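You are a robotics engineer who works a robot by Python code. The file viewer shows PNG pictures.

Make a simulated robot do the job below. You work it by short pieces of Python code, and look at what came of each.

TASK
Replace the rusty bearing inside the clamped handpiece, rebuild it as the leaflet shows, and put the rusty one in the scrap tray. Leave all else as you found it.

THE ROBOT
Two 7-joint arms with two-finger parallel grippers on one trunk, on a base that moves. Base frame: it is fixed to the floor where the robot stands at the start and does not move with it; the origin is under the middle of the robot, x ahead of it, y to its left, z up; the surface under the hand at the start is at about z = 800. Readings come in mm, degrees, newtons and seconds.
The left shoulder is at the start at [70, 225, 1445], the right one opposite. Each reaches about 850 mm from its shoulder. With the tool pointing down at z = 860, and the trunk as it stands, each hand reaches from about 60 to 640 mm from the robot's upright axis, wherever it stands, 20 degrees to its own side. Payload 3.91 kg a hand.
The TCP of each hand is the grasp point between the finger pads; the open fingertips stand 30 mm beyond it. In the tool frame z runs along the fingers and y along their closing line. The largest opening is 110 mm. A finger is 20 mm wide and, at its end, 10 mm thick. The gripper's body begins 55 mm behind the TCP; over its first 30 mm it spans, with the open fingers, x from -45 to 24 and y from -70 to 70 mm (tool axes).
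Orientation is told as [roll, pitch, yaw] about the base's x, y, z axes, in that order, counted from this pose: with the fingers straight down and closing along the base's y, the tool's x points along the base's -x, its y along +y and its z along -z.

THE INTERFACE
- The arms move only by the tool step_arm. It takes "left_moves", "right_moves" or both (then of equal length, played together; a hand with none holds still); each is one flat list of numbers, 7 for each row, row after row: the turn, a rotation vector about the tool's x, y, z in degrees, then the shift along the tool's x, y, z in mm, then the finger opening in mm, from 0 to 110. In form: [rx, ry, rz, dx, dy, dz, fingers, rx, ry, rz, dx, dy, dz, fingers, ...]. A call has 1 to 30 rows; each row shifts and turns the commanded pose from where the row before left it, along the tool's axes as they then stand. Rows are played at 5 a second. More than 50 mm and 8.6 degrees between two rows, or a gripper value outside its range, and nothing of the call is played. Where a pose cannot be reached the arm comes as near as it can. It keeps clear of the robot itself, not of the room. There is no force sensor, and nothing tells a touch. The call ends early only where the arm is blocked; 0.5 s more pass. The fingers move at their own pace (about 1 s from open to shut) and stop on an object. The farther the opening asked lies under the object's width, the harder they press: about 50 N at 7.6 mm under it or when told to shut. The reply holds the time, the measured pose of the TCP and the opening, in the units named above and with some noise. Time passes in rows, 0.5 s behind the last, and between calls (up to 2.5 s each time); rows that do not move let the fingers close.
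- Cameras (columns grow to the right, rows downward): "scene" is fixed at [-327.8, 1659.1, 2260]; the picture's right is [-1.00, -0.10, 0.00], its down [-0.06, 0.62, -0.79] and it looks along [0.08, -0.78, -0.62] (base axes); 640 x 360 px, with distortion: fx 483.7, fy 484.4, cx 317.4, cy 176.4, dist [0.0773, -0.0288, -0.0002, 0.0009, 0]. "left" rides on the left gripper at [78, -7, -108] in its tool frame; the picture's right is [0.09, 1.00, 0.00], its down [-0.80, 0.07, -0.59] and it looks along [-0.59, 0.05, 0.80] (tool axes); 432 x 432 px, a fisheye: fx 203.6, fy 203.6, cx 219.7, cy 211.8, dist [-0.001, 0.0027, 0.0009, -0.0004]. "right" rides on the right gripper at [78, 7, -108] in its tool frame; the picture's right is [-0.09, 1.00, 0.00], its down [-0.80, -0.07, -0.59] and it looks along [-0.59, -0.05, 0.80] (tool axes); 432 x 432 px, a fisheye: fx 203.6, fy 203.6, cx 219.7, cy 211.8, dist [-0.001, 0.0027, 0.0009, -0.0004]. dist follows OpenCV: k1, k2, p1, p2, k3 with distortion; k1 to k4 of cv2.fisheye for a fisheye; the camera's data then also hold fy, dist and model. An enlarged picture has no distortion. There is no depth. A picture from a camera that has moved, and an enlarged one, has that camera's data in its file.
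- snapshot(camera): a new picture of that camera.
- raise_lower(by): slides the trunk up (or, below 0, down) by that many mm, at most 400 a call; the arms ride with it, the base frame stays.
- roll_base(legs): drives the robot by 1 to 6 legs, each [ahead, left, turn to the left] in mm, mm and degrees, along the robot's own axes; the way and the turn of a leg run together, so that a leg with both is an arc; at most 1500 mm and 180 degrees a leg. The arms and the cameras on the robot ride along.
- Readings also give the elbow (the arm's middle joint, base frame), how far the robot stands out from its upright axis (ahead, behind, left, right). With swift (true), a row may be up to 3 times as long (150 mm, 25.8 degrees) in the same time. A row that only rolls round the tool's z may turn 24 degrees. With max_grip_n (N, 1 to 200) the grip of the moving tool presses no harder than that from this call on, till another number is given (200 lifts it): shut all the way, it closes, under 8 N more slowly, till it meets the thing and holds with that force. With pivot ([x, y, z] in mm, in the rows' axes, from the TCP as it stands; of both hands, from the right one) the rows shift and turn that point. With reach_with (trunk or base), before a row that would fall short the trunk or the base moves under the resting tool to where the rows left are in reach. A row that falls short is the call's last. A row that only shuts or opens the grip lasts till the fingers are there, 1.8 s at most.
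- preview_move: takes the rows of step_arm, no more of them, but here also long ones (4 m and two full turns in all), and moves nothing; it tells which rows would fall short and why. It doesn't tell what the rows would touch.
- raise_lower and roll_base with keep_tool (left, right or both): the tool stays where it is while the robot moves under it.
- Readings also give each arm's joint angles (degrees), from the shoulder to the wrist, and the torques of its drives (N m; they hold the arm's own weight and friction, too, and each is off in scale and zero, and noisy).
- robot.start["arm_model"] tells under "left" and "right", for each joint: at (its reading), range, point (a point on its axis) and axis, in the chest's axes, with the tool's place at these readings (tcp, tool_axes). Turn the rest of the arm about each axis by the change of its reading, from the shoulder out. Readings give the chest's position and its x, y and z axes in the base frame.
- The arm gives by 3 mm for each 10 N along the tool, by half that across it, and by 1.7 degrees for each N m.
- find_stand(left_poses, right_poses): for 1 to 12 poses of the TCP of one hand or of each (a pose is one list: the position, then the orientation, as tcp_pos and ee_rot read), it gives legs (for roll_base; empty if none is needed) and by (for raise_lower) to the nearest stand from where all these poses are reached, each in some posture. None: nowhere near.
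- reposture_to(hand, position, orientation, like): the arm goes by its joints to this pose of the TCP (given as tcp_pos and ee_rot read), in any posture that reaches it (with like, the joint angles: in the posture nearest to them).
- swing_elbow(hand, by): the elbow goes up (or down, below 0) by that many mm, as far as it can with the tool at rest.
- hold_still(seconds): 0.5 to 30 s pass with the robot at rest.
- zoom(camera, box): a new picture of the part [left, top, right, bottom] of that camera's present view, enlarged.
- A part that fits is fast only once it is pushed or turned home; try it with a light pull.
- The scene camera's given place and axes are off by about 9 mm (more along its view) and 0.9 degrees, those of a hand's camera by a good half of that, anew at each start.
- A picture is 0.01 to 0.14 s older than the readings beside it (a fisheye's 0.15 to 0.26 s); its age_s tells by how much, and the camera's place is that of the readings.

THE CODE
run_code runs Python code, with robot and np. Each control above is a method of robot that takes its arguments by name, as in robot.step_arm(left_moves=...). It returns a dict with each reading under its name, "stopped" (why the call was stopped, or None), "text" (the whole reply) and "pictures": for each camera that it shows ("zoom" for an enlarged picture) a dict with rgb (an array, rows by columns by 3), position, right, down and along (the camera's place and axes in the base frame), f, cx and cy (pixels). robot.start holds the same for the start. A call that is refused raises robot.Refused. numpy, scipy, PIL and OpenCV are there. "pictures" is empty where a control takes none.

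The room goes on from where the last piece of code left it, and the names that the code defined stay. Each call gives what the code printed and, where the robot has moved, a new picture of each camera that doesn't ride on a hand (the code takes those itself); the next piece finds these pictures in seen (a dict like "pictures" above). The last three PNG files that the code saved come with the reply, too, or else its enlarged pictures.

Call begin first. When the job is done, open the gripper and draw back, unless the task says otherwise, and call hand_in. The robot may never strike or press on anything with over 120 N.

Request:
begin()

```text
The code runs in /workdir/runs/start0.
time_s: 0.0
left_tcp_pos: [453.5, 238.6, 1041.8]
left_ee_rot: [-0.1, 0.2, 0.0]
left_grip_width: 109.8
left_joint angles: [63.0, 50.2, -80.0, 96.3, -80.5, -18.1, 133.1]
left_joint torques: [15.8, 1.15, 6.78, 3.23, 0.05, -0.05, 0.04]
left_elbow: [257.8, 441.6, 1353.0]
right_tcp_pos: [464.7, -111.2, 1011.5]
right_ee_rot: [-0.1, 0.1, 0.1]
right_grip_width: 109.8
right_joint angles: [5.4, -4.8, -10.1, 95.5, -18.3, -102.1, 28.4]
right_joint torques: [10.88, -2.72, -0.6, 7.99, 0.05, -0.12, 0.13]
right_elbow: [119.3, -195.8, 1146.9]
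trunk travel left (down, up): [-940.0, 0.0]
robot x, y, heading: [-1.0, 0.7, 0.2]
stands out: [529.0, 265.0, 517.0, 283.0]
chest position: [4.8, 1.9, 1444.2]
chest axes: [[1.0, 0.0, -0.0037], [0.0, 1.0, -0.001], [0.0037, 0.001, 1.0]]
at 0 s; pictures: scene
```

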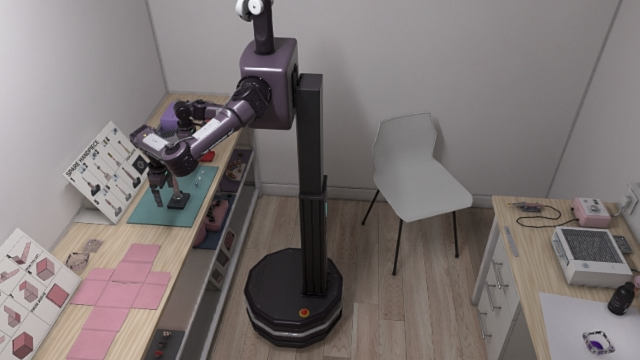

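```python
from PIL import Image
print(robot.start.keys())
print(robot.start['arm_model'])
def sv(p,name):
    Image.fromarray(p['rgb']).save(name)
r=robot.zoom(camera='scene',box=[50,100,250,240]); sv(r['pictures']['zoom'],'a.png')
r=robot.snapshot(camera='left'); sv(r['pictures']['left'],'b.png'); print({k:v for k,v in r['pictures']['left'].items() if k!='rgb'})
r=robot.snapshot(camera='right'); sv(r['pictures']['right'],'c.png')
print(r['text'])
```

```text
dict_keys(['stopped', 'text', 'time_s', 'left_tcp_pos', 'left_ee_rot', 'left_grip_width', 'left_joint angles', 'left_joint torques', 'left_elbow', 'right_tcp_pos', 'right_ee_rot', 'right_grip_width', 'right_joint angles', 'right_joint torques', 'right_elbow', 'trunk travel left (down, up)', 'robot x, y, heading', 'stands out', 'chest position', 'chest axes', 'pictures', 'arm_model'])
{'left': {'at': [63.03, 50.2, -79.96, 96.3, -80.55, -18.1, 133.08], 'range': [[-66.0, 170.0], [-23.0, 147.0], [-147.0, 147.0], [2.0, 144.0], [-84.0, 84.0], [-115.0, 115.0], [-172.0, 172.0]], 'point': [[64.7, 153.5, 0.6], [64.7, 223.5, 0.7], [116.1, 292.7, -25.2], [251.2, 441.5, -89.3], [460.0, 252.8, -139.0], [444.5, 235.9, -210.4], [444.8, 236.0, -265.4]], 'axis': [[0.0, -1.0, -0.001], [0.4502, -0.0009, 0.8929], [-0.5716, -0.7686, 0.2874], [-0.3237, -0.1106, -0.9397], [-0.6509, -0.6948, 0.306], [-0.7305, 0.6829, -0.0035], [-0.0059, -0.0012, 1.0]], 'slides': [False, False, False, False, False, False, False], 'tcp': [445.6, 236.1, -400.3], 'tool_axes': [[-1.0, -0.0001, -0.0059], [-0.0001, 1.0, 0.0012], [0.0059, 0.0012, -1.0]]}, 'right': {'at': [5.37, -4.79, -10.14, 95.53, -18.27, -102.11, 28.43], 'range': [[-66.0, 170.0], [-23.0, 147.0], [-147.0, 147.0], [2.0, 144.0], [-84.0, 84.0], [-115.0, 115.0], [-172.0, 172.0]], 'point': [[64.7, -156.5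, 0.3], [64.7, -226.5, 0.2], [73.4, -218.9, -89.1], [113.3, -197.6, -295.1], [392.0, -148.2, -256.0], [456.4, -113.3, -239.8], [456.7, -113.2, -294.8]], 'axis': [[0.0, -1.0, -0.001], [-0.9953, 0.0001, -0.0973], [0.097, 0.0846, -0.9917], [0.1831, -0.9809, -0.0657], [0.1909, 0.1011, -0.9764], [0.4763, -0.8793, 0.0021], [0.0065, 0.0012, -1.0]], 'slides': [False, False, False, False, False, False, False], 'tcp': [457.6, -113.1, -429.8], 'tool_axes': [[-1.0, -0.0001, -0.0065], [-0.0001, 1.0, 0.0012], [0.0065, 0.0012, -1.0]]}}
{'position': array([ 374.3,  231.6, 1149. ]), 'right': array([-8.97e-02,  9.96e-01,  2.00e-04]), 'down': array([0.8016, 0.0721, 0.5934]), 'along': array([ 0.5911,  0.0534, -0.8048]), 'f': 203.6, 'cx': 219.7, 'cy': 211.8, 'fy': 203.6, 'dist': array([-0.001 ,  0.0027,  0.0009, -0.0004]), 'model': 'fisheye', 'age_s': 0.178}
taken
at 0 s; pictures: a.png, b.png, c.png
```

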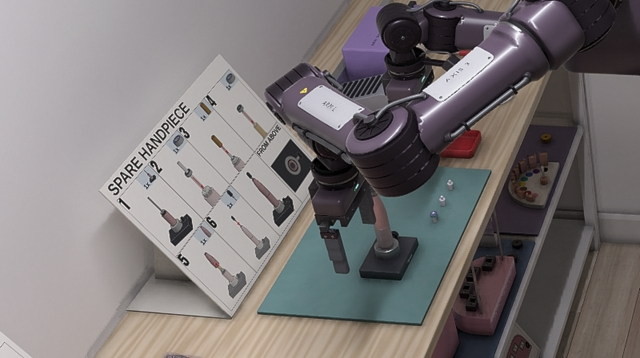

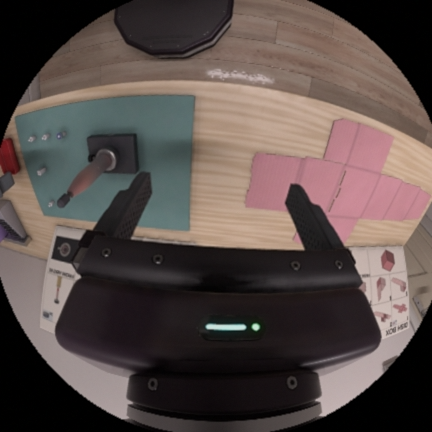

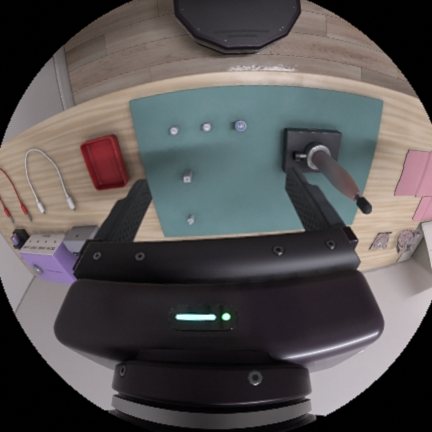

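```python
r=robot.zoom(camera='scene',box=[60,118,160,225]); sv(r['pictures']['zoom'],'a.png'); print(r['pictures']['zoom']['rgb'].shape)
r=robot.zoom(camera='right',box=[150,110,270,230]); sv(r['pictures']['zoom'],'b.png'); print({k:v for k,v in r['pictures']['zoom'].items() if k!='rgb'},r['pictures']['zoom']['rgb'].shape)
r=robot.zoom(camera='right',box=[270,110,390,230]); sv(r['pictures']['zoom'],'c.png')
```

```text
(358, 640, 3)
{'position': array([ 386.2, -103.5, 1119.3]), 'right': array([ 8.800e-02,  9.961e-01, -4.000e-04]), 'down': array([ 0.8014, -0.0705,  0.5941]), 'along': array([ 0.5917, -0.0525, -0.8044]), 'f': 647.1, 'cx': 253.0, 'cy': 370.7, 'age_s': 0.221} (432, 432, 3)
at 0 s; pictures: a.png, b.png, c.png
```

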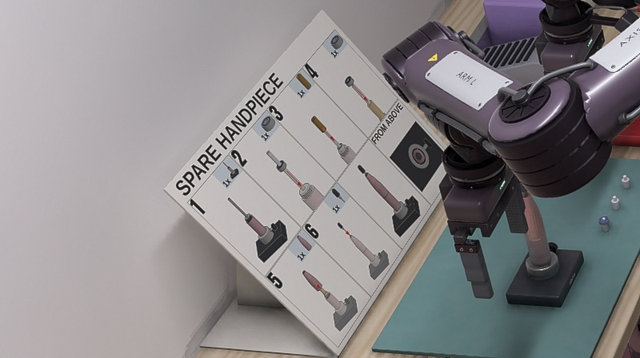

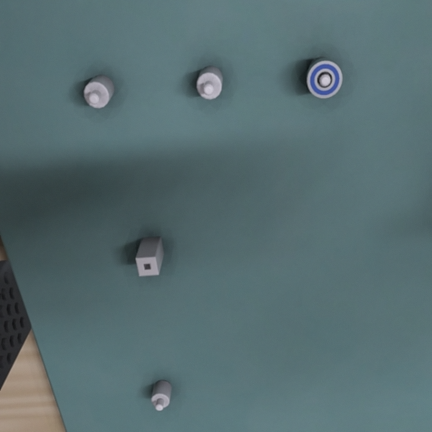

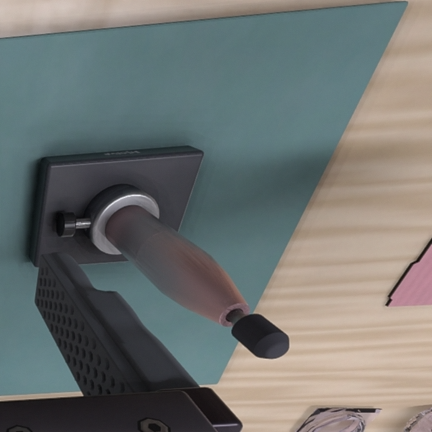

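```python
import cv2
from scipy.spatial.transform import Rotation as Rot
np.set_printoptions(precision=2,suppress=True,linewidth=150)
R0=np.diag([-1.,1,-1])
def Rrpy(rpy): return Rot.from_euler('xyz',rpy,degrees=True).as_matrix()@R0
def rpyR(R): return Rot.from_matrix(R@R0.T).as_euler('xyz',degrees=True)
def ray(p,u,v):
    m=p.get('model')
    if m=='fisheye':
        K=np.array([[p['f'],0,p['cx']],[0,p['fy'],p['cy']],[0,0,1]])
        x=(u-p['cx'])/p['f'];y=(v-p['cy'])/p['fy'];td=np.hypot(x,y);t=td;k=p['dist']
        for i in range(10): t=td/(1+k[0]*t**2+k[1]*t**4+k[2]*t**6+k[3]*t**8)
        d=np.array([np.sin(t)*x/max(td,1e-9),np.sin(t)*y/max(td,1e-9),np.cos(t)])
    elif 'dist' in p:
        K=np.array([[p['f'],0,p['cx']],[0,p['fy'],p['cy']],[0,0,1]])
        x,y=cv2.undistortPoints(np.array([[[u,v]]],float),K,np.array(p['dist']))[0,0]; d=np.array([x,y,1])
    else:
        d=np.array([(u-p['cx'])/p['f'],(v-p['cy'])/p['f'],1])
    D=d[0]*np.array(p['right'])+d[1]*np.array(p['down'])+d[2]*np.array(p['along'])
    return np.array(p['position'],float),D/np.linalg.norm(D)
def onz(p,u,v,z):
    o,d=ray(p,u,v); return o+d*(z-o[2])/d[2]
def proj(p,X):
    d=np.array(X,float)-np.array(p['position']); x,y,z=d@p['right'],d@p['down'],d@p['along']
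    if p.get('model')=='fisheye':
        r=np.hypot(x,y);t=np.arctan2(r,z);k=p['dist'];td=t*(1+k[0]*t**2+k[1]*t**4+k[2]*t**6+k[3]*t**8)
        return np.array([p['cx']+p['f']*td*x/max(r,1e-9),p['cy']+p['fy']*td*y/max(r,1e-9)])
    elif 'dist' in p:
        K=np.array([[p['f'],0,p['cx']],[0,p['fy'],p['cy']],[0,0,1]])
        return cv2.projectPoints(np.array([[x,y,z]]),np.zeros(3),np.zeros(3),K,np.array(p['dist']))[0][0,0]
    return np.array([p['cx']+p['f']*x/z,p['cy']+p['f']*y/z])
def tri(rays):
    A=np.zeros((3,3));b=np.zeros(3)
    for o,d in rays:
        M=np.eye(3)-np.outer(d,d);A+=M;b+=M@o
    X=np.linalg.solve(A,b)
    return X,[float(np.linalg.norm(np.cross(X-o,d))) for o,d in rays]
def snap(c): return robot.snapshot(camera=c)['pictures'][c]
def zoom(c,box): return robot.zoom(camera=c,box=[float(b) for b in box])['pictures']['zoom']
pl=snap('left');pr=snap('right');ps=snap('scene')
print('tip',tri([ray(pl,62,203),ray(pr,366,208)]))
print('brg',tri([ray(pl,62,135),ray(pr,241,126)]))
print('peg',tri([ray(pl,45,138),ray(pr,206,127)]))
print('peg',tri([ray(pl,31,139),ray(pr,173,131)]))
print('matcorner',tri([ray(pl,195,95),ray(pr,383,101),ray(ps,182,226)]))
for uv in [(123,224),(63,175),(111,121)]: print(uv,onz(ps,*uv,800),onz(ps,*uv,1000))
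print('tray',onz(pr,104,162,805))
```

```text
tip (array([503.03,  41.64, 975.74]), [2.127049856850313, 2.1270498568503173])
brg (array([456.27, -77.69, 814.55]), [1.5584226751098893, 1.5584226751097519])
peg (array([ 455.1 , -129.65,  816.84]), [3.591574308319548, 3.591574308319661])
peg (array([ 453.48, -180.14,  817.29]), [2.279382584758006, 2.2793825847581197])
matcorner (array([399.45, 197.55, 793.09]), [4.918961283365864, 2.9940087663313704, 4.593819824247914])
(123, 224) [651.47 220.25 800.  ] [ 517.32  417.35 1000.  ]
(63, 175) [1072.63  -81.87  800.  ] [ 880.79  156.62 1000.  ]
(111, 121) [1057.18 -578.8   800.  ] [ 867.46 -272.24 1000.  ]
tray [ 486.06 -324.82  805.  ]
at 0 s; pictures: none, as the robot has not moved
```

```python
last=robot.start
def upd(r):
    global last
    last=r
    if r.get('stopped'): print('STOPPED',r['stopped'])
    return r
def pose(h,r=None):
    r=r or last
    return np.array(r[h+'_tcp_pos'],float),Rrpy(r[h+'_ee_rot'])
cmd={h:list(pose(h))+[110.] for h in('left','right')}
def rows_to(p0,Ra,p1,Rb,g,step=40,astep=7,n=None):
    rv=Rot.from_matrix(Ra.T@Rb).as_rotvec()
    if n is None: n=max(1,int(np.ceil(np.linalg.norm(p1-p0)/step)),int(np.ceil(np.degrees(np.linalg.norm(rv))/astep)))
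    rows=[];R=Ra.copy()
    for i in range(n):
        d=R.T@((p1-p0)/n)
        rows.append(list(np.degrees(rv/n))+list(d)+[g]); R=R@Rot.from_rotvec(rv/n).as_matrix()
    return rows
def play(h,rows,**kw):
    r=None
    for i in range(0,len(rows),30):
        r=upd(robot.step_arm(**{h+'_moves':[float(x) for row in rows[i:i+30] for x in row]},**kw))
        if r.get('stopped'): break
    return r
def go(h,p=None,rpy=None,g=None,step=40,astep=7,n=None,R=None,pr=True,**kw):
    p0,Ra,g0=cmd[h]
    p1=p0 if p is None else np.array(p,float)
    Rb=R if R is not None else (Ra if rpy is None else Rrpy(rpy))
    g=g0 if g is None else g
    r=play(h,rows_to(p0,Ra,p1,Rb,g,step,astep,n),**kw)
    cmd[h]=[p1,Rb,g]
    if r.get('stopped'):
        print(r['text']); cmd[h]=list(pose(h))+[g]
    if pr: print(h,'cmd',p1,rpyR(Rb),'meas',r[h+'_tcp_pos'],r[h+'_ee_rot'],'g',r[h+'_grip_width'],'t',r['time_s'])
    return r
def prev(h,p,rpy):
    p0,Ra,g0=cmd[h]
    rows=rows_to(p0,Ra,np.array(p,float),Rrpy(rpy),g0)
    print(robot.preview_move(**{h+'_moves':[float(x) for row in rows[:30] for x in row]})['text'])
for i in range(4):
    r=upd(robot.hold_still(seconds=0.5)); print(r['left_tcp_pos'],r['left_ee_rot'],r['right_tcp_pos'],r['right_ee_rot'])
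prev('left',[560,130,1130],[0,-35,0])
```

```text
[453.9, 238.7, 1041.8] [-0.1, 0.3, 0.0] [465.0, -111.2, 1011.9] [-0.1, 0.2, 0.1]
[453.8, 238.5, 1041.9] [-0.1, 0.2, 0.0] [465.0, -111.2, 1011.9] [-0.1, 0.2, 0.1]
[453.8, 238.5, 1041.8] [-0.1, 0.2, 0.0] [464.9, -111.2, 1011.9] [-0.1, 0.2, 0.1]
[453.8, 238.5, 1041.8] [-0.1, 0.2, 0.0] [465.0, -111.2, 1011.9] [-0.1, 0.2, 0.1]
every row is in reach
at 2 s; pictures: scene
```

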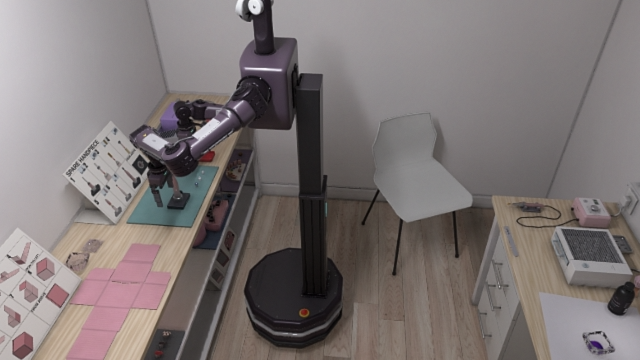

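```python
go('left',[470,238,1110])
go('left',[560,130,1110],[0,-35,0])
pl=snap('left'); sv(pl,'a.png')
```

```text
left cmd [ 470.  238. 1110.] [-0.1  0.2 -0. ] meas [468.6, 235.9, 1109.7] [-0.1, 0.3, 0.0] g 109.8 t 3.5
left cmd [ 560.  130. 1110.] [  0. -35.   0.] meas [559.3, 128.8, 1108.7] [0.3, -34.9, 0.1] g 109.8 t 5.7
at 6 s; pictures: scene, a.png
```

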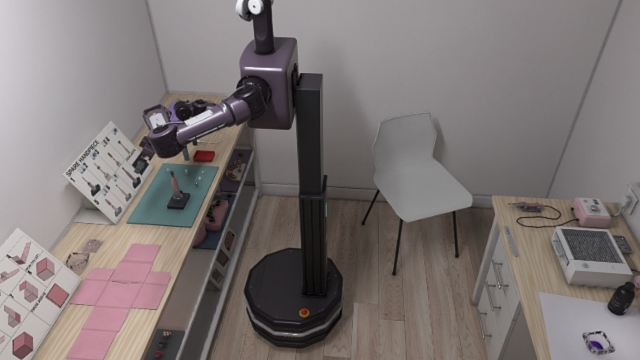

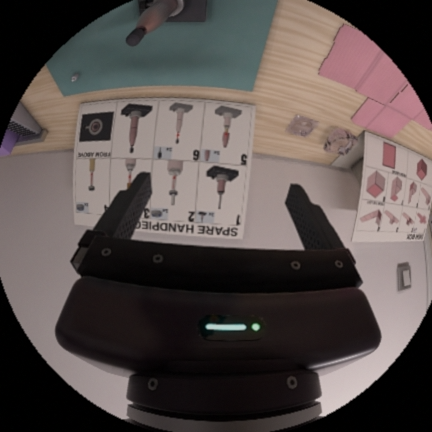

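```python
go('left',[600,50,1110],[0,-48,0])
pl=snap('left'); 
def svr(p,name,sc=1):
    im=Image.fromarray(p['rgb'][::-1,::-1].copy()); im.resize((int(im.width*sc),int(im.height*sc)),Image.LANCZOS).save(name)
sv(pl,'a.png')
z=zoom('left',[110,20,330,240]); svr(z,'b.png',2)
```

```text
left cmd [ 600.   50. 1110.] [  0. -48.   0.] meas [597.7, 49.0, 1108.7] [0.3, -48.1, 0.0] g 109.8 t 6.9
at 7 s; pictures: scene, a.png, b.png
```

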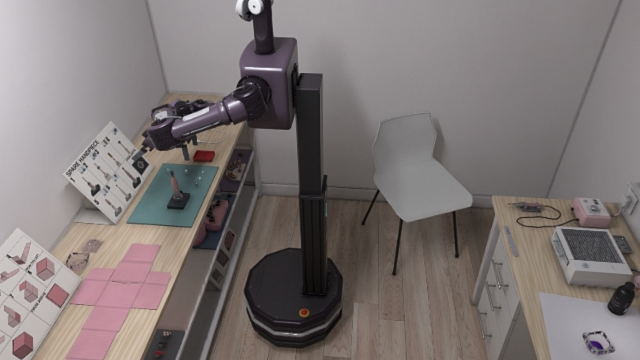

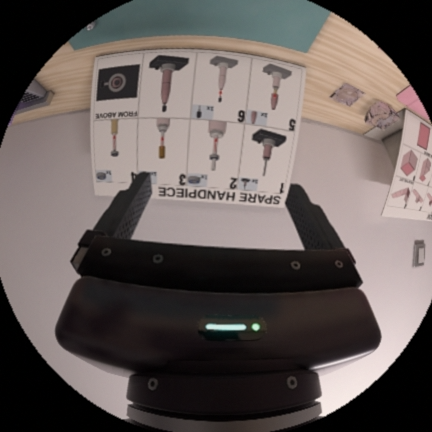

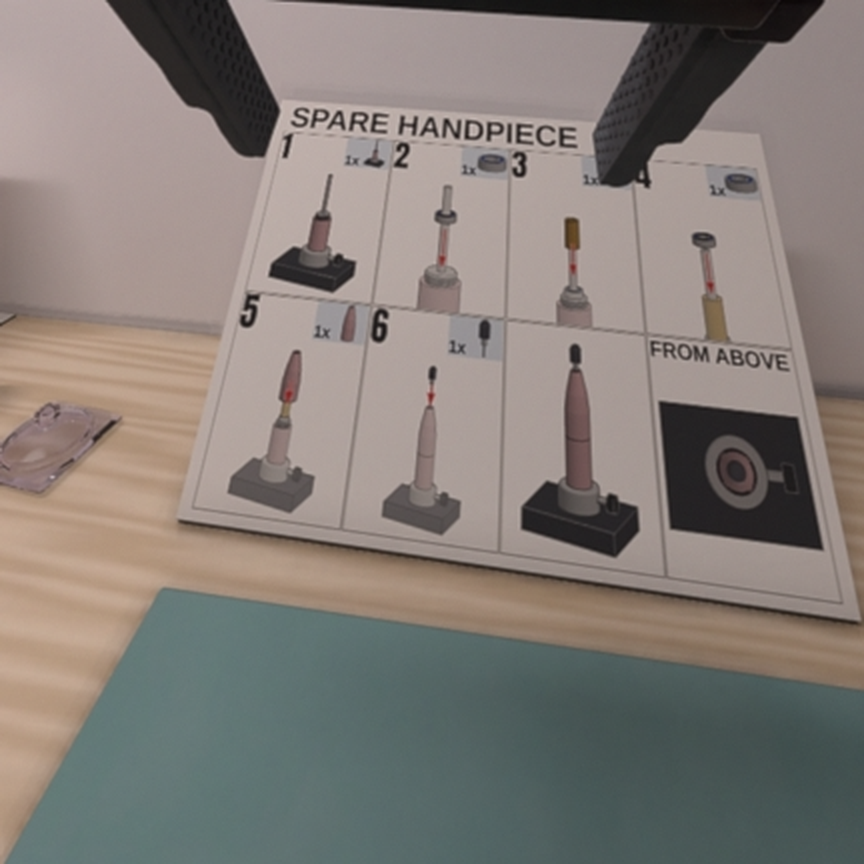

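```python
z=zoom('left',[185,110,295,200]); svr(z,'a.png',2)
z=zoom('left',[90,110,200,200]); svr(z,'b.png',2)
z=zoom('left',[185,45,305,135]); svr(z,'c.png',2)
```

```text
at 7 s; pictures: a.png, b.png, c.png
```

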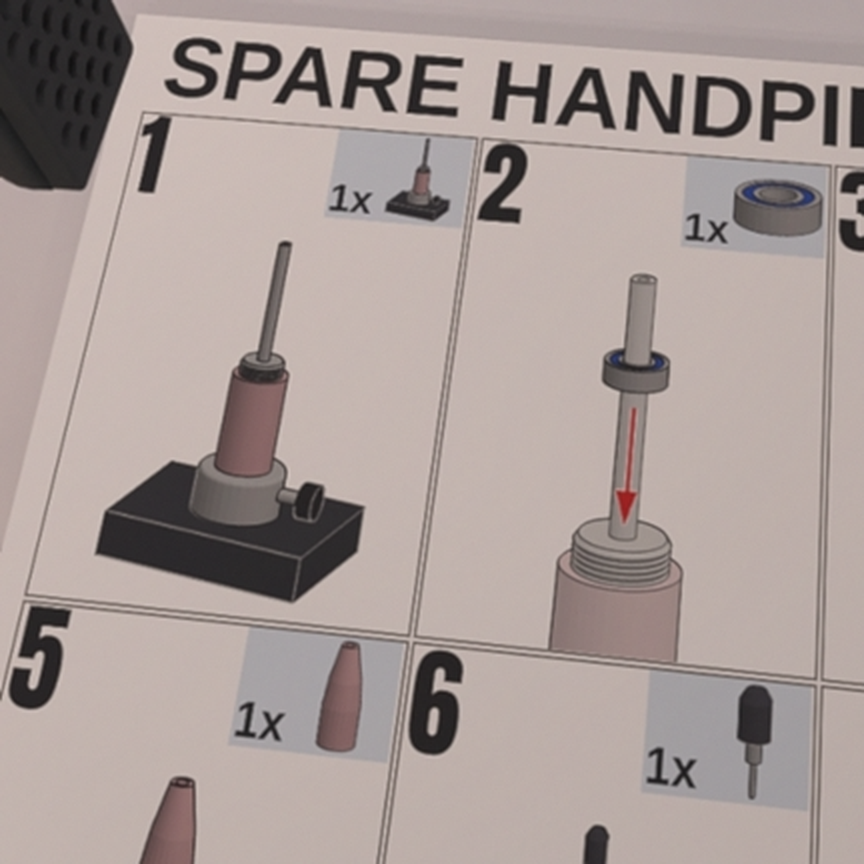

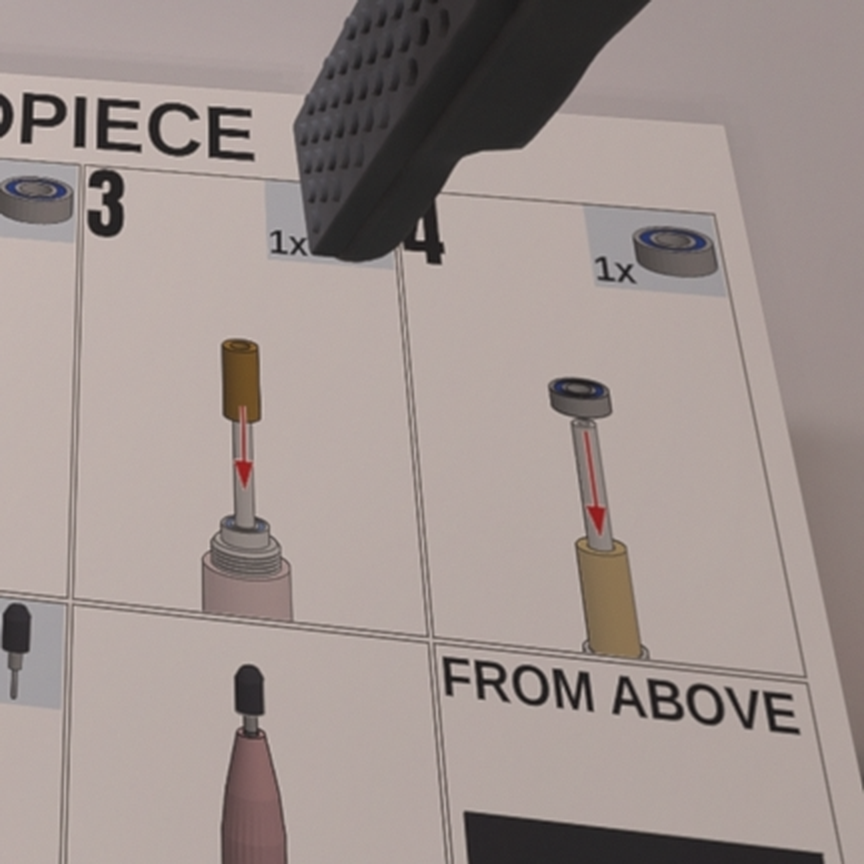

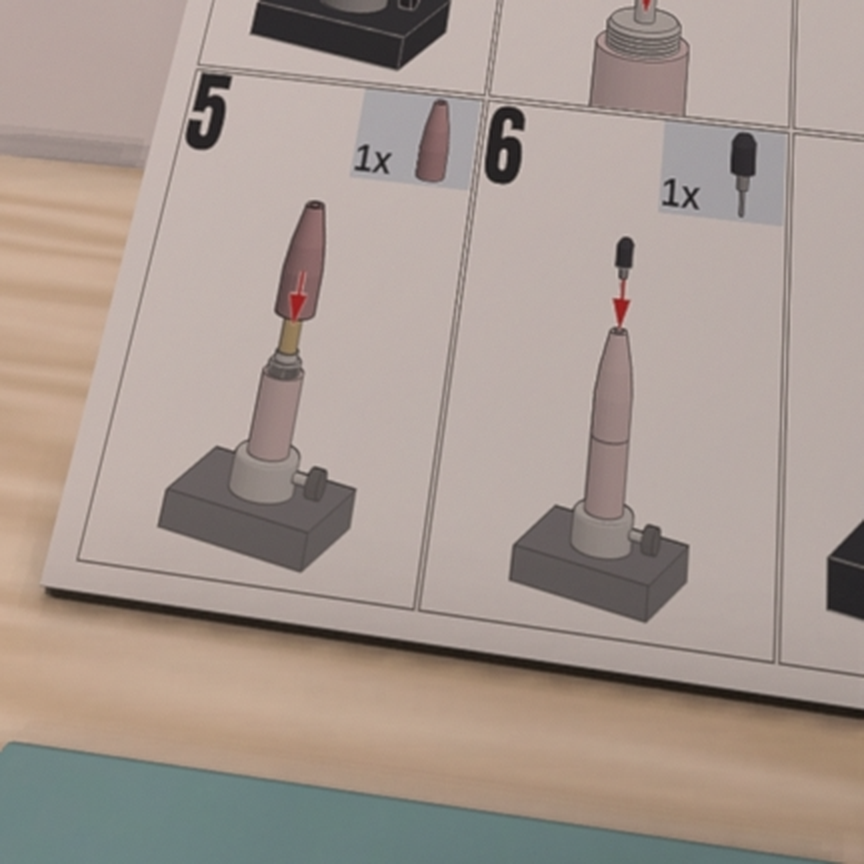

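```python
go('left',[470,280,1110],[0,0,0])
go('right',[480,-130,920],[0,0,0])
def zat(c,X,half=36,p=None):
    # zoom round a world point
    p=p or campose(c)
    u,v=proj(p,X)
    u=np.clip(u,half,432-half);v=np.clip(v,half,432-half)
    return zoom(c,[u-half,v-half,u+half,v+half])
def campose(c,r=None):
    t,R=pose(c,r); s=1 if c=='left' else -1
    return dict(position=t+R@CAM[c][0],right=R@CAM[c][1][:,0],down=R@CAM[c][1][:,1],along=R@CAM[c][1][:,2],f=203.6,fy=203.6,cx=219.7,cy=211.8,dist=[-0.001,0.0027,0.0009,-0.0004],model='fisheye')
CAM={}
for c in('left','right'):
    r=robot.snapshot(camera=c);p=r['pictures'][c];t,R=pose(c)
    CAM[c]=[R.T@(p['position']-t),R.T@np.array([p['right'],p['down'],p['along']]).T]
    print(c,CAM[c][0]);print(np.round(CAM[c][1],4).tolist(), r.keys())
sv(p,'a.png')
z=zat('right',[456,-78,815]);svr(z,'b.png',2);print(z['f'])
z=zat('right',[510,-160,820]);svr(z,'c.png',2)
```

```text
left cmd [ 470.  280. 1110.] [0. 0. 0.] meas [467.9, 277.8, 1109.6] [-0.1, -0.2, -0.1] g 109.8 t 8.9
right cmd [ 480. -130.  920.] [0. 0. 0.] meas [478.8, -130.6, 920.9] [-0.1, 0.2, 0.1] g 109.8 t 10.7
left [  77.03   -6.42 -107.49]
[[0.0884, -0.8008, -0.5924], [0.996, 0.0701, 0.0542], [-0.0019, -0.5948, 0.8039]] dict_keys(['stopped', 'text', 'taken', 'pictures'])
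right [  79.07    6.85 -108.24]
[[-0.0902, -0.7991, -0.5943], [0.9958, -0.0717, -0.0549], [0.0013, -0.5969, 0.8024]] dict_keys(['stopped', 'text', 'taken', 'pictures'])
927.2
at 11 s; pictures: scene, a.png, b.png, c.png
```

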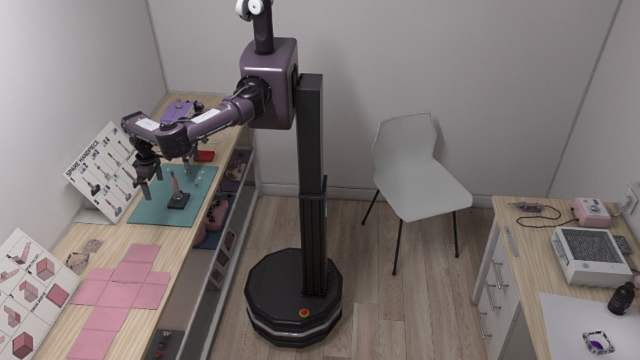

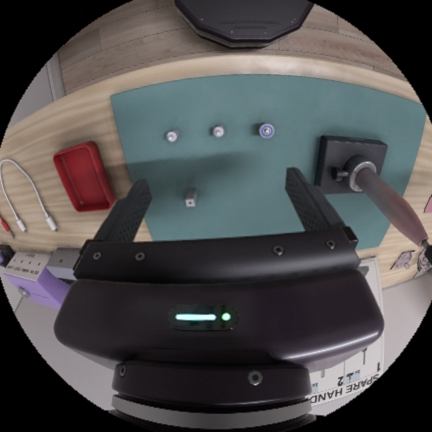

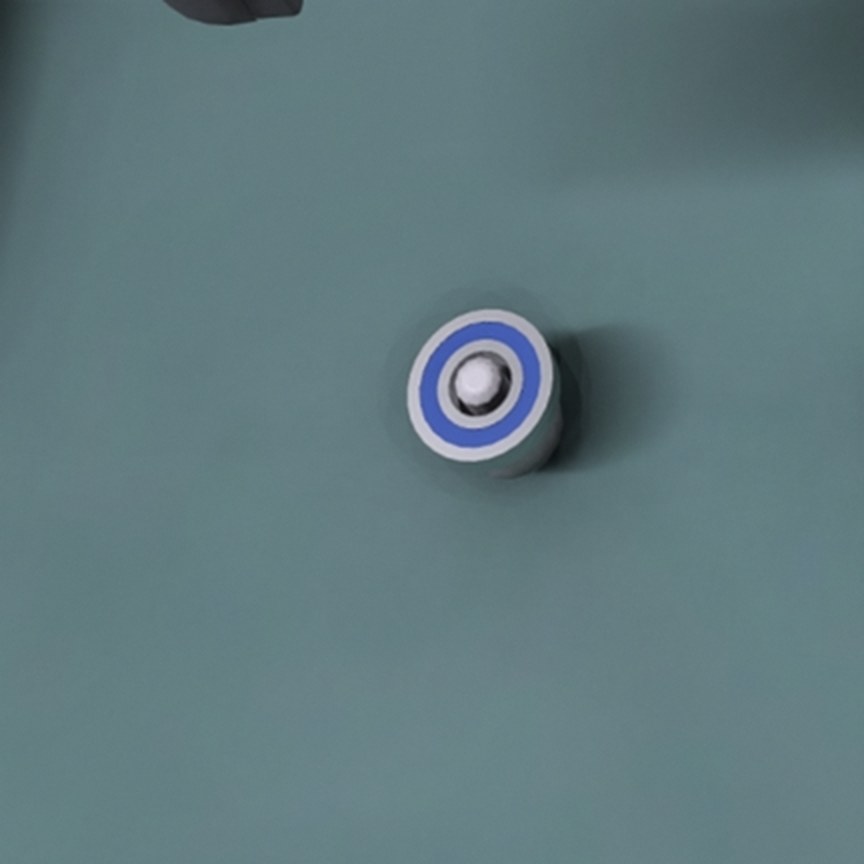

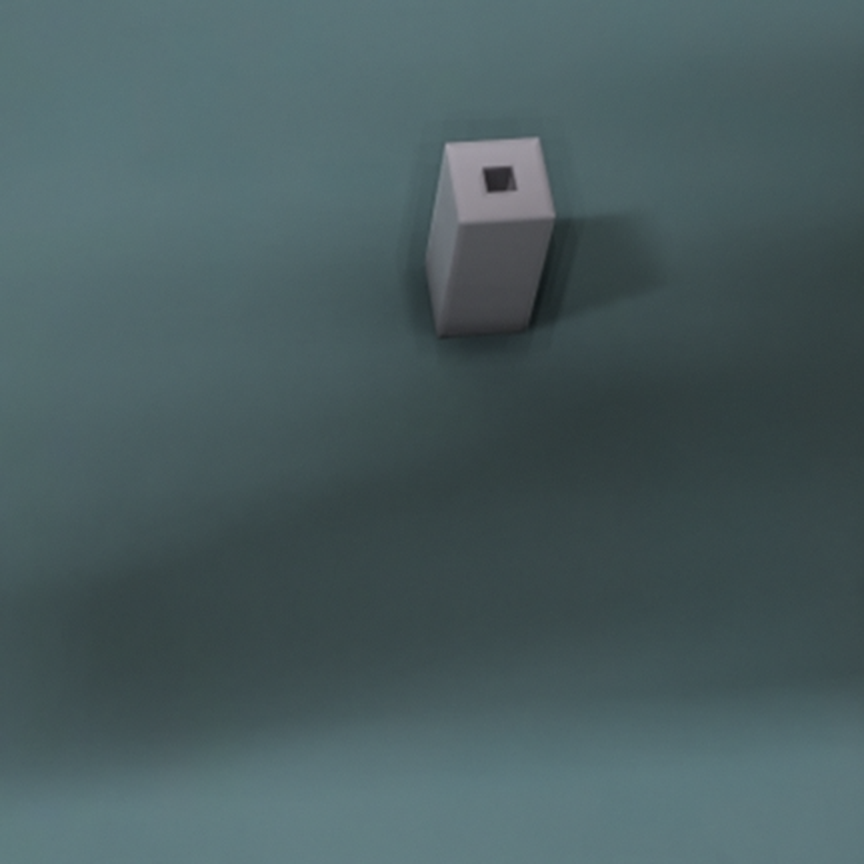

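```python
for i in range(3):
    r=upd(robot.hold_still(seconds=1)); 
    for c in('left','right'):
        p=snap(c);t,R=pose(c)
        print(c,t,r[c+'_ee_rot'],R.T@(p['position']-t),np.round(R.T@np.array(p['along']),4),np.round(R.T@np.array(p['right']),4))
print(r['text'])
print(robot.snapshot(camera='left')['taken'])
```

```text
left [ 467.8  278.2 1109.6] [-0.1, -0.3, -0.1] [  77.03   -6.42 -107.59] [-0.59  0.05  0.8 ] [ 0.09  1.   -0.  ]
right [ 479.2 -130.8  921.1] [-0.1, 0.2, 0.1] [  79.17    6.95 -108.34] [-0.59 -0.05  0.8 ] [-0.09  1.    0.  ]
left [ 467.8  278.2 1109.7] [-0.1, -0.3, -0.1] [  77.03   -6.42 -107.49] [-0.59  0.05  0.8 ] [ 0.09  1.   -0.  ]
right [ 479.1 -130.8  921.1] [-0.1, 0.2, 0.1] [  79.07    6.95 -108.34] [-0.59 -0.05  0.8 ] [-0.09  1.    0.  ]
left [ 467.8  278.2 1109.7] [-0.1, -0.3, -0.1] [  77.03   -6.42 -107.49] [-0.59  0.05  0.8 ] [ 0.09  1.   -0.  ]
right [ 479.1 -130.8  921.1] [-0.1, 0.2, 0.1] [  79.07    6.95 -108.34] [-0.59 -0.05  0.8 ] [-0.09  1.    0.  ]
time_s: 13.7
left_tcp_pos: [467.8, 278.2, 1109.7]
left_ee_rot: [-0.1, -0.3, -0.1]
left_grip_width: 109.8
left_joint angles: [89.3, 56.1, -102.2, 100.8, -77.2, -3.1, 134.3]
left_joint torques: [16.4, -0.42, 7.26, 1.93, 0.08, 0.02, 0.11]
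left_elbow: [253.0, 463.7, 1438.0]
right_tcp_pos: [479.1, -130.8, 921.1]
right_ee_rot: [-0.1, 0.2, 0.1]
right_grip_width: 109.8
right_joint angles: [7.8, -0.5, -10.8, 79.4, -17.0, -86.9, 27.7]
right_joint torques: [11.73, -1.75, -0.14, 8.31, 0.05, -0.1, 0.14]
right_elbow: [128.7, -220.2, 1150.8]
trunk travel left (down, up): [-940.0, 0.0]
robot x, y, heading: [-1.0, 0.7, 0.2]
stands out: [530.0, 265.0, 537.0, 279.0]
chest position: [4.8, 2.1, 1445.4]
chest axes: [[1.0, 0.0, -0.0038], [0.0, 1.0, -0.0011], [0.0038, 0.0011, 1.0]]
at 14 s; pictures: scene
```

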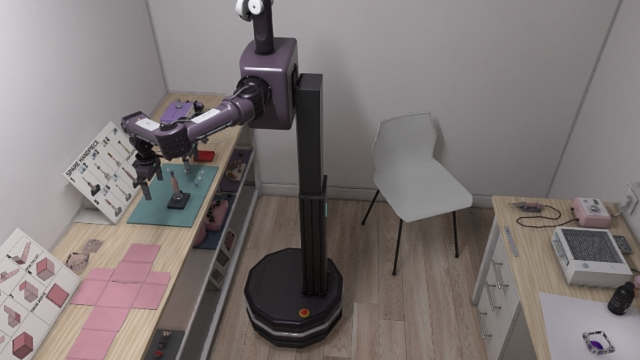

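```python
def blue_center(z,dbg=None):
    im=z['rgb'].astype(float)
    b=im[...,2]-0.5*(im[...,0]+im[...,1])
    m=(b>0.5*np.percentile(b,99.7)+0.5*np.median(b)).astype(np.uint8)
    cs,hi=cv2.findContours(m,cv2.RETR_CCOMP,cv2.CHAIN_APPROX_NONE)
    if not cs: return None
    c=max(cs,key=cv2.contourArea)
    if cv2.contourArea(c)<300 or b.max()<40: return None
    hull=cv2.convexHull(c)
    e=cv2.fitEllipse(c)
    res=abs(cv2.contourArea(c)/(np.pi/4*e[1][0]*e[1][1])-1)
    if res>0.05: return None
    return np.array(e[0]),e
def hole_center(z,X):
    g=z['rgb'].astype(float)
    lum=cv2.GaussianBlur(g[...,0],(0,0),0.7)
    top=np.percentile(lum,99.7)
    m=(lum>top*0.78).astype(np.uint8)
    cs,hi=cv2.findContours(m,cv2.RETR_CCOMP,cv2.CHAIN_APPROX_NONE)
    best=None
    for c,h in zip(cs,hi[0]):
        if h[3]>=0 and 40<cv2.contourArea(c)<1500:
            M=cv2.moments(c);u=np.array([M['m10'],M['m01']])/M['m00']
            if best is None or cv2.contourArea(c)>best[1]: best=(u,cv2.contourArea(c))
    return best
XB=np.array([456,-78,815.]);XS=np.array([514,-162,825.])
cal=[]
def calshot(c):
    r=upd(robot.hold_still(seconds=0.6))
    d=dict(r=r,c=c)
    d['zb']=zat(c,XB);d['zs']=zat(c,XS)
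    cal.append(d)
def mont(ims,name,nc=4,sz=216):
    nr=(len(ims)+nc-1)//nc
    M=Image.new('RGB',(nc*sz,nr*sz))
    for i,a in enumerate(ims): M.paste(Image.fromarray(a).resize((sz,sz),Image.LANCZOS),((i%nc)*sz,(i//nc)*sz))
    M.save(name)
P=[([480,-130,920],[0,0,0]),([500,-125,880],[0,0,0]),([500,-140,900],[0,0,45]),([490,-150,900],[0,0,85]),([520,-130,900],[0,0,-40]),([500,-150,910],[0,0,-70]),
   ([540,-130,900],[0,-25,0]),([520,-130,900],[0,12,0]),([510,-130,910],[20,0,0]),([510,-160,920],[-15,0,0]),([530,-120,1000],[0,0,0])]
for p_,o_ in P:
    go('right',p_,o_); calshot('right')
ims=[]
for d in cal:
    for k in('zb','zs'):
        a=d[k]['rgb'].copy(); c=blue_center(d[k]) if k=='zb' else hole_center(d[k],XS)
        d[k+'uv']=None if c is None else c[0]
        if c is not None: cv2.drawMarker(a,tuple(int(round(x)) for x in c[0]),(255,0,0),0,16,2)
        ims.append(a)
mont(ims,'a.png',6,200)
```

```text
right cmd [ 480. -130.  920.] [0. 0. 0.] meas [479.1, -130.8, 921.1] [-0.1, 0.2, 0.1] g 109.8 t 14.0
right cmd [ 500. -125.  880.] [0. 0. 0.] meas [498.3, -125.9, 880.7] [-0.1, 0.2, 0.1] g 109.8 t 15.6
right cmd [ 500. -140.  900.] [ 0.  0. 45.] meas [499.1, -140.0, 900.9] [-0.1, -0.1, 45.1] g 109.8 t 18.1
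right cmd [ 490. -150.  900.] [ 0.  0. 85.] meas [490.1, -150.6, 900.7] [0.0, 0.2, 84.8] g 109.8 t 20.4
right cmd [ 520. -130.  900.] [  0.   0. -40.] meas [520.0, -130.6, 901.4] [-0.1, 0.1, -39.9] g 109.8 t 25.2
right cmd [ 500. -150.  910.] [  0.   0. -70.] meas [499.1, -150.0, 912.3] [0.2, 0.0, -70.3] g 109.8 t 27.1
right cmd [ 540. -130.  900.] [  0. -25.   0.] meas [540.4, -129.7, 901.4] [-0.1, -24.9, 0.2] g 109.8 t 30.4
right cmd [ 520. -130.  900.] [ 0. 12.  0.] meas [521.2, -130.5, 901.7] [-0.1, 11.9, -0.1] g 109.8 t 32.7
right cmd [ 510. -130.  910.] [20.  0.  0.] meas [510.2, -131.4, 912.0] [20.0, 0.0, 0.1] g 109.8 t 34.8
right cmd [ 510. -160.  920.] [-15.   0.   0.] meas [509.0, -160.8, 921.2] [-14.9, -0.1, 0.1] g 109.8 t 37.0
right cmd [ 530. -120. 1000.] [0. 0. 0.] meas [530.1, -122.4, 1000.7] [0.4, -0.2, 0.1] g 109.8 t 38.7
at 39 s; pictures: scene, a.png
```

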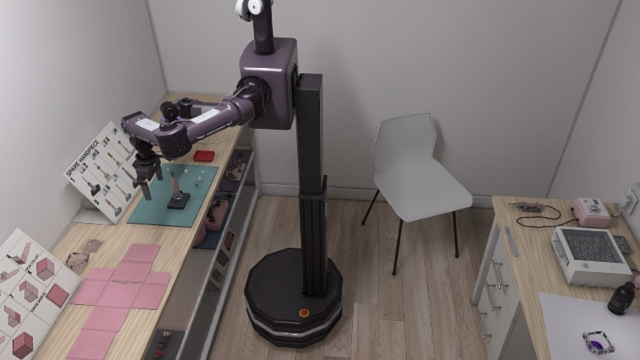

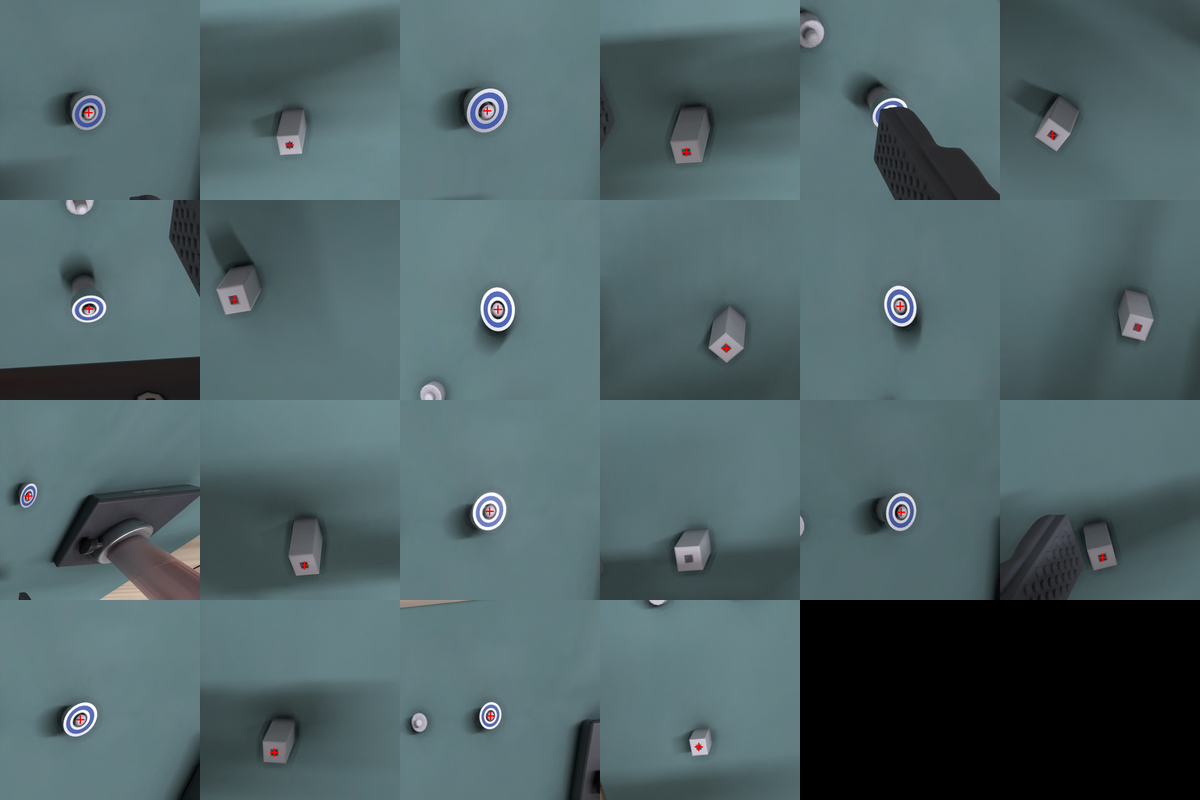

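```python
from scipy.optimize import least_squares
def camR(p): return np.array([p['right'],p['down'],p['along']]).T
def orth(M):
    U,_,V=np.linalg.svd(M);return U@V
def nomcam(c):
    s=1 if c=='left' else -1
    return np.array([78,-7*s,-108.]),orth(np.mean([pose(c,d['r'])[1].T@camR(d['zb']) for d in cal if d['c']==c],axis=0))
for d in cal:
    t,R=pose('right',d['r']);p=d['zb']
    print(R.T@(p['position']-t), p['position']-t-R@np.array([78,7,-108]), np.degrees(Rot.from_matrix(orth(nomcam('right')[1].T@R.T@camR(p))).as_rotvec()))
def fit(c,mode,keys=('zb','zs'),X0=(XB,XS)):
    t0,Rc0=nomcam(c)
    def res(x):
        out=[]
        for d in cal:
            if d['c']!=c: continue
            for i,k in enumerate(keys):
                uv=d.get(k+'uv')
                if uv is None: continue
                p=d[k]
                if mode=='cam': o=np.array(p['position']);Rc=orth(camR(p))
                else:
                    t,R=pose(c,d['r']);o=t+R@t0;Rc=R@Rc0
                o=o+Rc@x[:3];Rc=Rc@Rot.from_rotvec(np.radians(x[3:6])).as_matrix()
                D=Rc@np.array([(uv[0]-p['cx'])/p['f'],(uv[1]-p['cy'])/p['f'],1]);D/=np.linalg.norm(D)
                out+=list(np.cross(x[6+3*i:9+3*i]-o,D))
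        return np.array(out)
    s=least_squares(res,np.r_[np.zeros(6),np.concatenate(X0)])
    J=s.jac;sig=np.sqrt(2*s.cost/(len(s.fun)*2/3-len(s.x)))
    print(c,mode,'x',s.x,'\n sd',sig*np.sqrt(np.diag(np.linalg.inv(J.T@J))),'\n res',np.linalg.norm(s.fun.reshape(-1,3),axis=1))
    return s.x
xa=fit('right','cam');xb=fit('right','tcp')
```

```text
[  79.07    6.95 -108.34] [-1.06 -0.05  0.34] [-0.15 -0.09  0.08]
[  77.36    8.45 -107.55] [ 0.64  1.45 -0.46] [-0.07  0.02  0.07]
[  78.49    6.46 -108.91] [ 0.04 -0.73  0.91] [0.01 0.06 0.04]
[  77.73    6.97 -108.39] [0.05 0.26 0.39] [ 0.16 -0.03 -0.04]
[  78.83    6.81 -107.8 ] [-0.76  0.38 -0.2 ] [0.   0.1  0.09]
[  76.89    6.77 -107.44] [ 0.16 -1.12 -0.56] [-0.08 -0.08 -0.02]
[  76.6     4.3  -109.53] [ 0.63 -2.7   1.98] [-0.01  0.06 -0.03]
[  79.67    4.93 -107.4 ] [-1.77 -2.07 -0.24] [ 0.04  0.02 -0.16]
[  79.44    6.02 -108.17] [-1.43 -0.99 -0.17] [-0.01  0.    0.01]
[  77.86    5.98 -108.26] [ 0.14 -0.92  0.51] [ 0.11  0.01 -0.01]
[  79.22    7.77 -109.04] [-1.22  0.77  1.04] [-0.   -0.07 -0.02]
right cam x [   5.83    0.9    -3.35   -0.83   -0.79    0.2   456.76  -75.88  824.84  535.75 -168.71  831.25] 
 sd [1.22 1.52 1.24 0.33 0.33 0.3  0.68 0.82 1.71 0.56 0.47 1.72] 
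 res [0.43 0.74 1.45 0.92 0.87 0.69 0.05 0.99 0.93 0.57 0.34 0.9  1.56 1.8  0.76 1.2  0.48 0.75 0.16 0.35]
right tcp x [   3.46    2.44   -1.02   -0.11   -0.14    0.04  456.72  -76.02  823.75  535.85 -167.96  829.75] 
 sd [0.91 1.14 0.94 0.25 0.25 0.23 0.51 0.62 1.3  0.42 0.35 1.3 ] 
 res [0.45 0.36 1.32 1.35 0.98 0.19 0.11 0.6  0.5  0.72 0.42 0.48 0.47 0.74 0.69 0.9  0.71 0.49 0.35 0.1 ]
at 39 s; pictures: none, as the robot has not moved
```

```python
for d,(p_,o_) in zip(cal,P): d['cmd']=(np.array(p_,float),Rrpy(o_))
def blendR(Rs,w): return orth(sum(a*b for a,b in zip(w,Rs)))
def fit2(c,w,wr,keys=('zb','zs'),X0=(XB,XS),verbose=True):
    t0,Rc0=nomcam(c)
    def res(x):
        out=[]
        for d in cal:
            if d['c']!=c: continue
            t,R=pose(c,d['r']); tc,Rc_=d['cmd']
            p=d[keys[0]]; Rk=orth(camR(p))@Rc0.T; tk=p['position']-Rk@t0
            tt=w[0]*t+w[1]*tc+w[2]*tk; RR=blendR([R,Rc_,Rk],wr)
            for i,k in enumerate(keys):
                uv=d.get(k+'uv')
                if uv is None: continue
                p=d[k]
                o=tt+RR@t0;Rc=RR@Rc0
                o=o+Rc@x[:3];Rc=Rc@Rot.from_rotvec(np.radians(x[3:6])).as_matrix()
                D=Rc@np.array([(uv[0]-p['cx'])/p['f'],(uv[1]-p['cy'])/p['f'],1]);D/=np.linalg.norm(D)
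                out+=list(np.cross(x[6+3*i:9+3*i]-o,D))
        return np.array(out)
    s=least_squares(res,np.r_[np.zeros(6),np.concatenate(X0)])
    print(w,wr,'rms %.2f'%np.sqrt(np.mean(s.fun**2)*3),s.x)
    return s.x
for w in[(1,0,0),(0,1,0),(0,0,1),(.5,.5,0),(.5,0,.5),(.34,.33,.33)]:
    for wr in[(1,0,0),(0,1,0),(0,0,1),(.34,.33,.33)]: fit2('right',w,wr)
```

```text
(1, 0, 0) (1, 0, 0) rms 0.68 [   3.46    2.44   -1.02   -0.11   -0.14    0.04  456.72  -76.02  823.75  535.85 -167.96  829.75]
(1, 0, 0) (0, 1, 0) rms 0.70 [   1.95    2.12   -1.05   -0.28    0.15    0.41  457.07  -76.23  824.88  535.63 -168.07  830.4 ]
(1, 0, 0) (0, 0, 1) rms 0.68 [   3.12    2.66   -0.81   -0.08   -0.1     0.12  456.91  -76.2   823.98  535.78 -168.02  830.05]
(1, 0, 0) (0.34, 0.33, 0.33) rms 0.67 [   2.85    2.4    -0.97   -0.16   -0.03    0.19  456.9   -76.14  824.19  535.76 -168.02  830.05]
(0, 1, 0) (1, 0, 0) rms 0.42 [   4.2     2.29   -1.25   -0.4    -0.38   -0.39  457.01  -76.59  825.7   536.02 -167.11  831.05]
(0, 1, 0) (0, 1, 0) rms 0.45 [   2.73    1.99   -1.27   -0.56   -0.09   -0.03  457.34  -76.8   826.81  535.81 -167.21  831.69]
(0, 1, 0) (0, 0, 1) rms 0.49 [   3.88    2.53   -1.03   -0.37   -0.34   -0.31  457.2   -76.78  825.96  535.95 -167.17  831.37]
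(0, 1, 0) (0.34, 0.33, 0.33) rms 0.43 [   3.61    2.26   -1.19   -0.44   -0.27   -0.24  457.18  -76.72  826.14  535.93 -167.17  831.35]
(0, 0, 1) (1, 0, 0) rms 0.87 [   6.17    0.65   -3.57   -0.86   -0.83    0.12  456.56  -75.69  824.57  535.82 -168.65  830.92]
(0, 0, 1) (0, 1, 0) rms 0.88 [   4.66    0.37   -3.61   -1.03   -0.53    0.49  456.9   -75.89  825.72  535.6  -168.76  831.59]
(0, 0, 1) (0, 0, 1) rms 0.91 [   5.83    0.9    -3.35   -0.83   -0.79    0.2   456.76  -75.88  824.84  535.75 -168.71  831.25]
(0, 0, 1) (0.34, 0.33, 0.33) rms 0.88 [   5.56    0.63   -3.52   -0.91   -0.72    0.27  456.73  -75.81  825.02  535.72 -168.71  831.24]
(0.5, 0.5, 0) (1, 0, 0) rms 0.36 [   3.83    2.37   -1.14   -0.25   -0.26   -0.17  456.86  -76.31  824.73  535.94 -167.53  830.4 ]
(0.5, 0.5, 0) (0, 1, 0) rms 0.39 [   2.35    2.05   -1.16   -0.42    0.03    0.2   457.2   -76.52  825.85  535.72 -167.64  831.04]
(0.5, 0.5, 0) (0, 0, 1) rms 0.39 [   3.51    2.59   -0.92   -0.22   -0.22   -0.09  457.06  -76.49  824.97  535.87 -167.6   830.71]
(0.5, 0.5, 0) (0.34, 0.33, 0.33) rms 0.35 [   3.23    2.33   -1.08   -0.3    -0.15   -0.02  457.04  -76.43  825.17  535.84 -167.59  830.7 ]
(0.5, 0, 0.5) (1, 0, 0) rms 0.49 [   4.83    1.54   -2.3    -0.49   -0.49    0.08  456.64  -75.86  824.16  535.84 -168.3   830.33]
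(0.5, 0, 0.5) (0, 1, 0) rms 0.50 [   3.32    1.24   -2.34   -0.65   -0.19    0.45  456.98  -76.06  825.3   535.61 -168.41  831.  ]
(0.5, 0, 0.5) (0, 0, 1) rms 0.52 [   4.49    1.78   -2.09   -0.46   -0.45    0.16  456.83  -76.05  824.41  535.77 -168.37  830.65]
(0.5, 0, 0.5) (0.34, 0.33, 0.33) rms 0.48 [   4.22    1.51   -2.25   -0.53   -0.38    0.23  456.81  -75.98  824.61  535.74 -168.36  830.64]
(0.34, 0.33, 0.33) (1, 0, 0) rms 0.36 [   4.61    1.8    -1.94   -0.45   -0.45   -0.07  456.76  -76.1   824.66  535.9  -167.91  830.56]
(0.34, 0.33, 0.33) (0, 1, 0) rms 0.39 [   3.11    1.5    -1.97   -0.62   -0.16    0.3   457.1   -76.31  825.79  535.68 -168.01  831.22]
(0.34, 0.33, 0.33) (0, 0, 1) rms 0.42 [   4.28    2.03   -1.73   -0.42   -0.41    0.01  456.96  -76.29  824.92  535.83 -167.97  830.88]
(0.34, 0.33, 0.33) (0.34, 0.33, 0.33) rms 0.36 [   4.      1.77   -1.89   -0.5    -0.34    0.08  456.93  -76.22  825.11  535.8  -167.96  830.87]
at 39 s; pictures: none, as the robot has not moved
```

```python
OFF={'right':np.mean([pose('right',d['r'])[0]-d['cmd'][0] for d in cal],axis=0),'left':np.array([-1.8,-1.6,-0.7])}
print(OFF, np.mean([np.degrees(Rot.from_matrix(pose('right',d['r'])[1]@d['cmd'][1].T).as_rotvec()) for d in cal],axis=0))
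x=fit2('right',(.35,.65,0),(.5,.5,0))
t0,Rc0=nomcam('right')
CAM['right']=[t0+Rc0@x[:3],Rc0@Rot.from_rotvec(np.radians(x[3:6])).as_matrix()]
CAM['left']=[np.array([78,-7,-108.]),orth(CAM['left'][1])]
XB=x[6:9]-.35*OFF['right'];XS=x[9:12]-.35*OFF['right']
print(CAM['right'],XB,XS)
def est(c):
    t,R=pose(c);tc,Rc=cmd[c][:2]
    return tc+.35*(t-tc-OFF[c]),orth(R+Rc)
def campose(c,r=None):
    t,R=est(c)
    Rc=R@CAM[c][1]
    return dict(position=t+R@CAM[c][0],right=Rc[:,0],down=Rc[:,1],along=Rc[:,2],f=203.6,fy=203.6,cx=219.7,cy=211.8,dist=[-0.001,0.0027,0.0009,-0.0004],model='fisheye')
def fixp(c,p):
    q=dict(p);k=campose(c)
    for n in('position','right','down','along'): q[n]=k[n]
    q['tcp'],q['R']=est(c); q['cam']=c
    return q
def Z(c,X,half=36): return fixp(c,zat(c,X,half))
def S(c): return fixp(c,snap(c))
prev('left',[500,220,960],[0,-58,-90])
print(robot.find_stand(left_poses=[[500,220,960,0,-58,-90]])['text'])
```

```text
{'right': array([-0.23, -0.82,  1.26]), 'left': array([-1.8, -1.6, -0.7])} [-0.01  0.03  0.02]
(0.35, 0.65, 0) (0.5, 0.5, 0) rms 0.30 [   3.2     2.18   -1.19   -0.38   -0.15   -0.05  457.07  -76.49  825.56  535.86 -167.46  830.9 ]
[array([  76.68,   10.1 , -110.25]), array([[-0.09, -0.8 , -0.6 ],
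       [ 1.  , -0.07, -0.06],
       [ 0.  , -0.6 ,  0.8 ]])] [457.15 -76.2  825.12] [ 535.94 -167.18  830.46]
every row is in reach
legs: []
by: -200.0
at 39 s; pictures: scene
```

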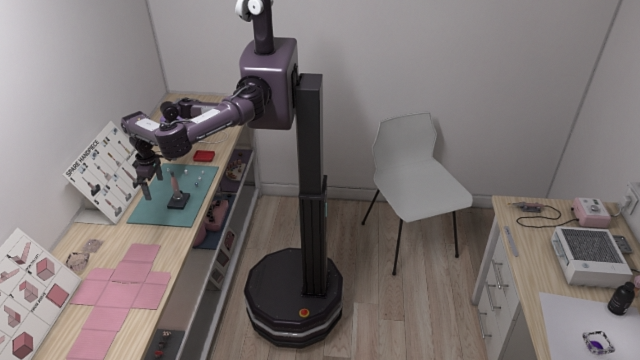

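```python
go('left',[500,250,1060],[0,-58,-90])
r=go('left',[500,220,960]); print(r['left_joint angles'],r['left_elbow'])
upd(robot.hold_still(seconds=0.6))
pl=S('left');svr(pl,'a.png',1.5)
zl=Z('left',[503,42,900],70);svr(zl,'b.png',2)
```

```text
left cmd [ 500.  250. 1060.] [ -0. -58. -90.] meas [498.5, 250.4, 1059.1] [0.4, -57.7, -90.3] g 109.8 t 42.8
left cmd [500. 220. 960.] [ -0. -58. -90.] meas [498.8, 217.9, 957.9] [0.3, -57.7, -90.2] g 109.8 t 43.9
[60.2, 45.6, -107.9, 59.1, -20.0, 54.3, 30.6] [261.9, 427.1, 1328.3]
at 45 s; pictures: scene, a.png, b.png
```

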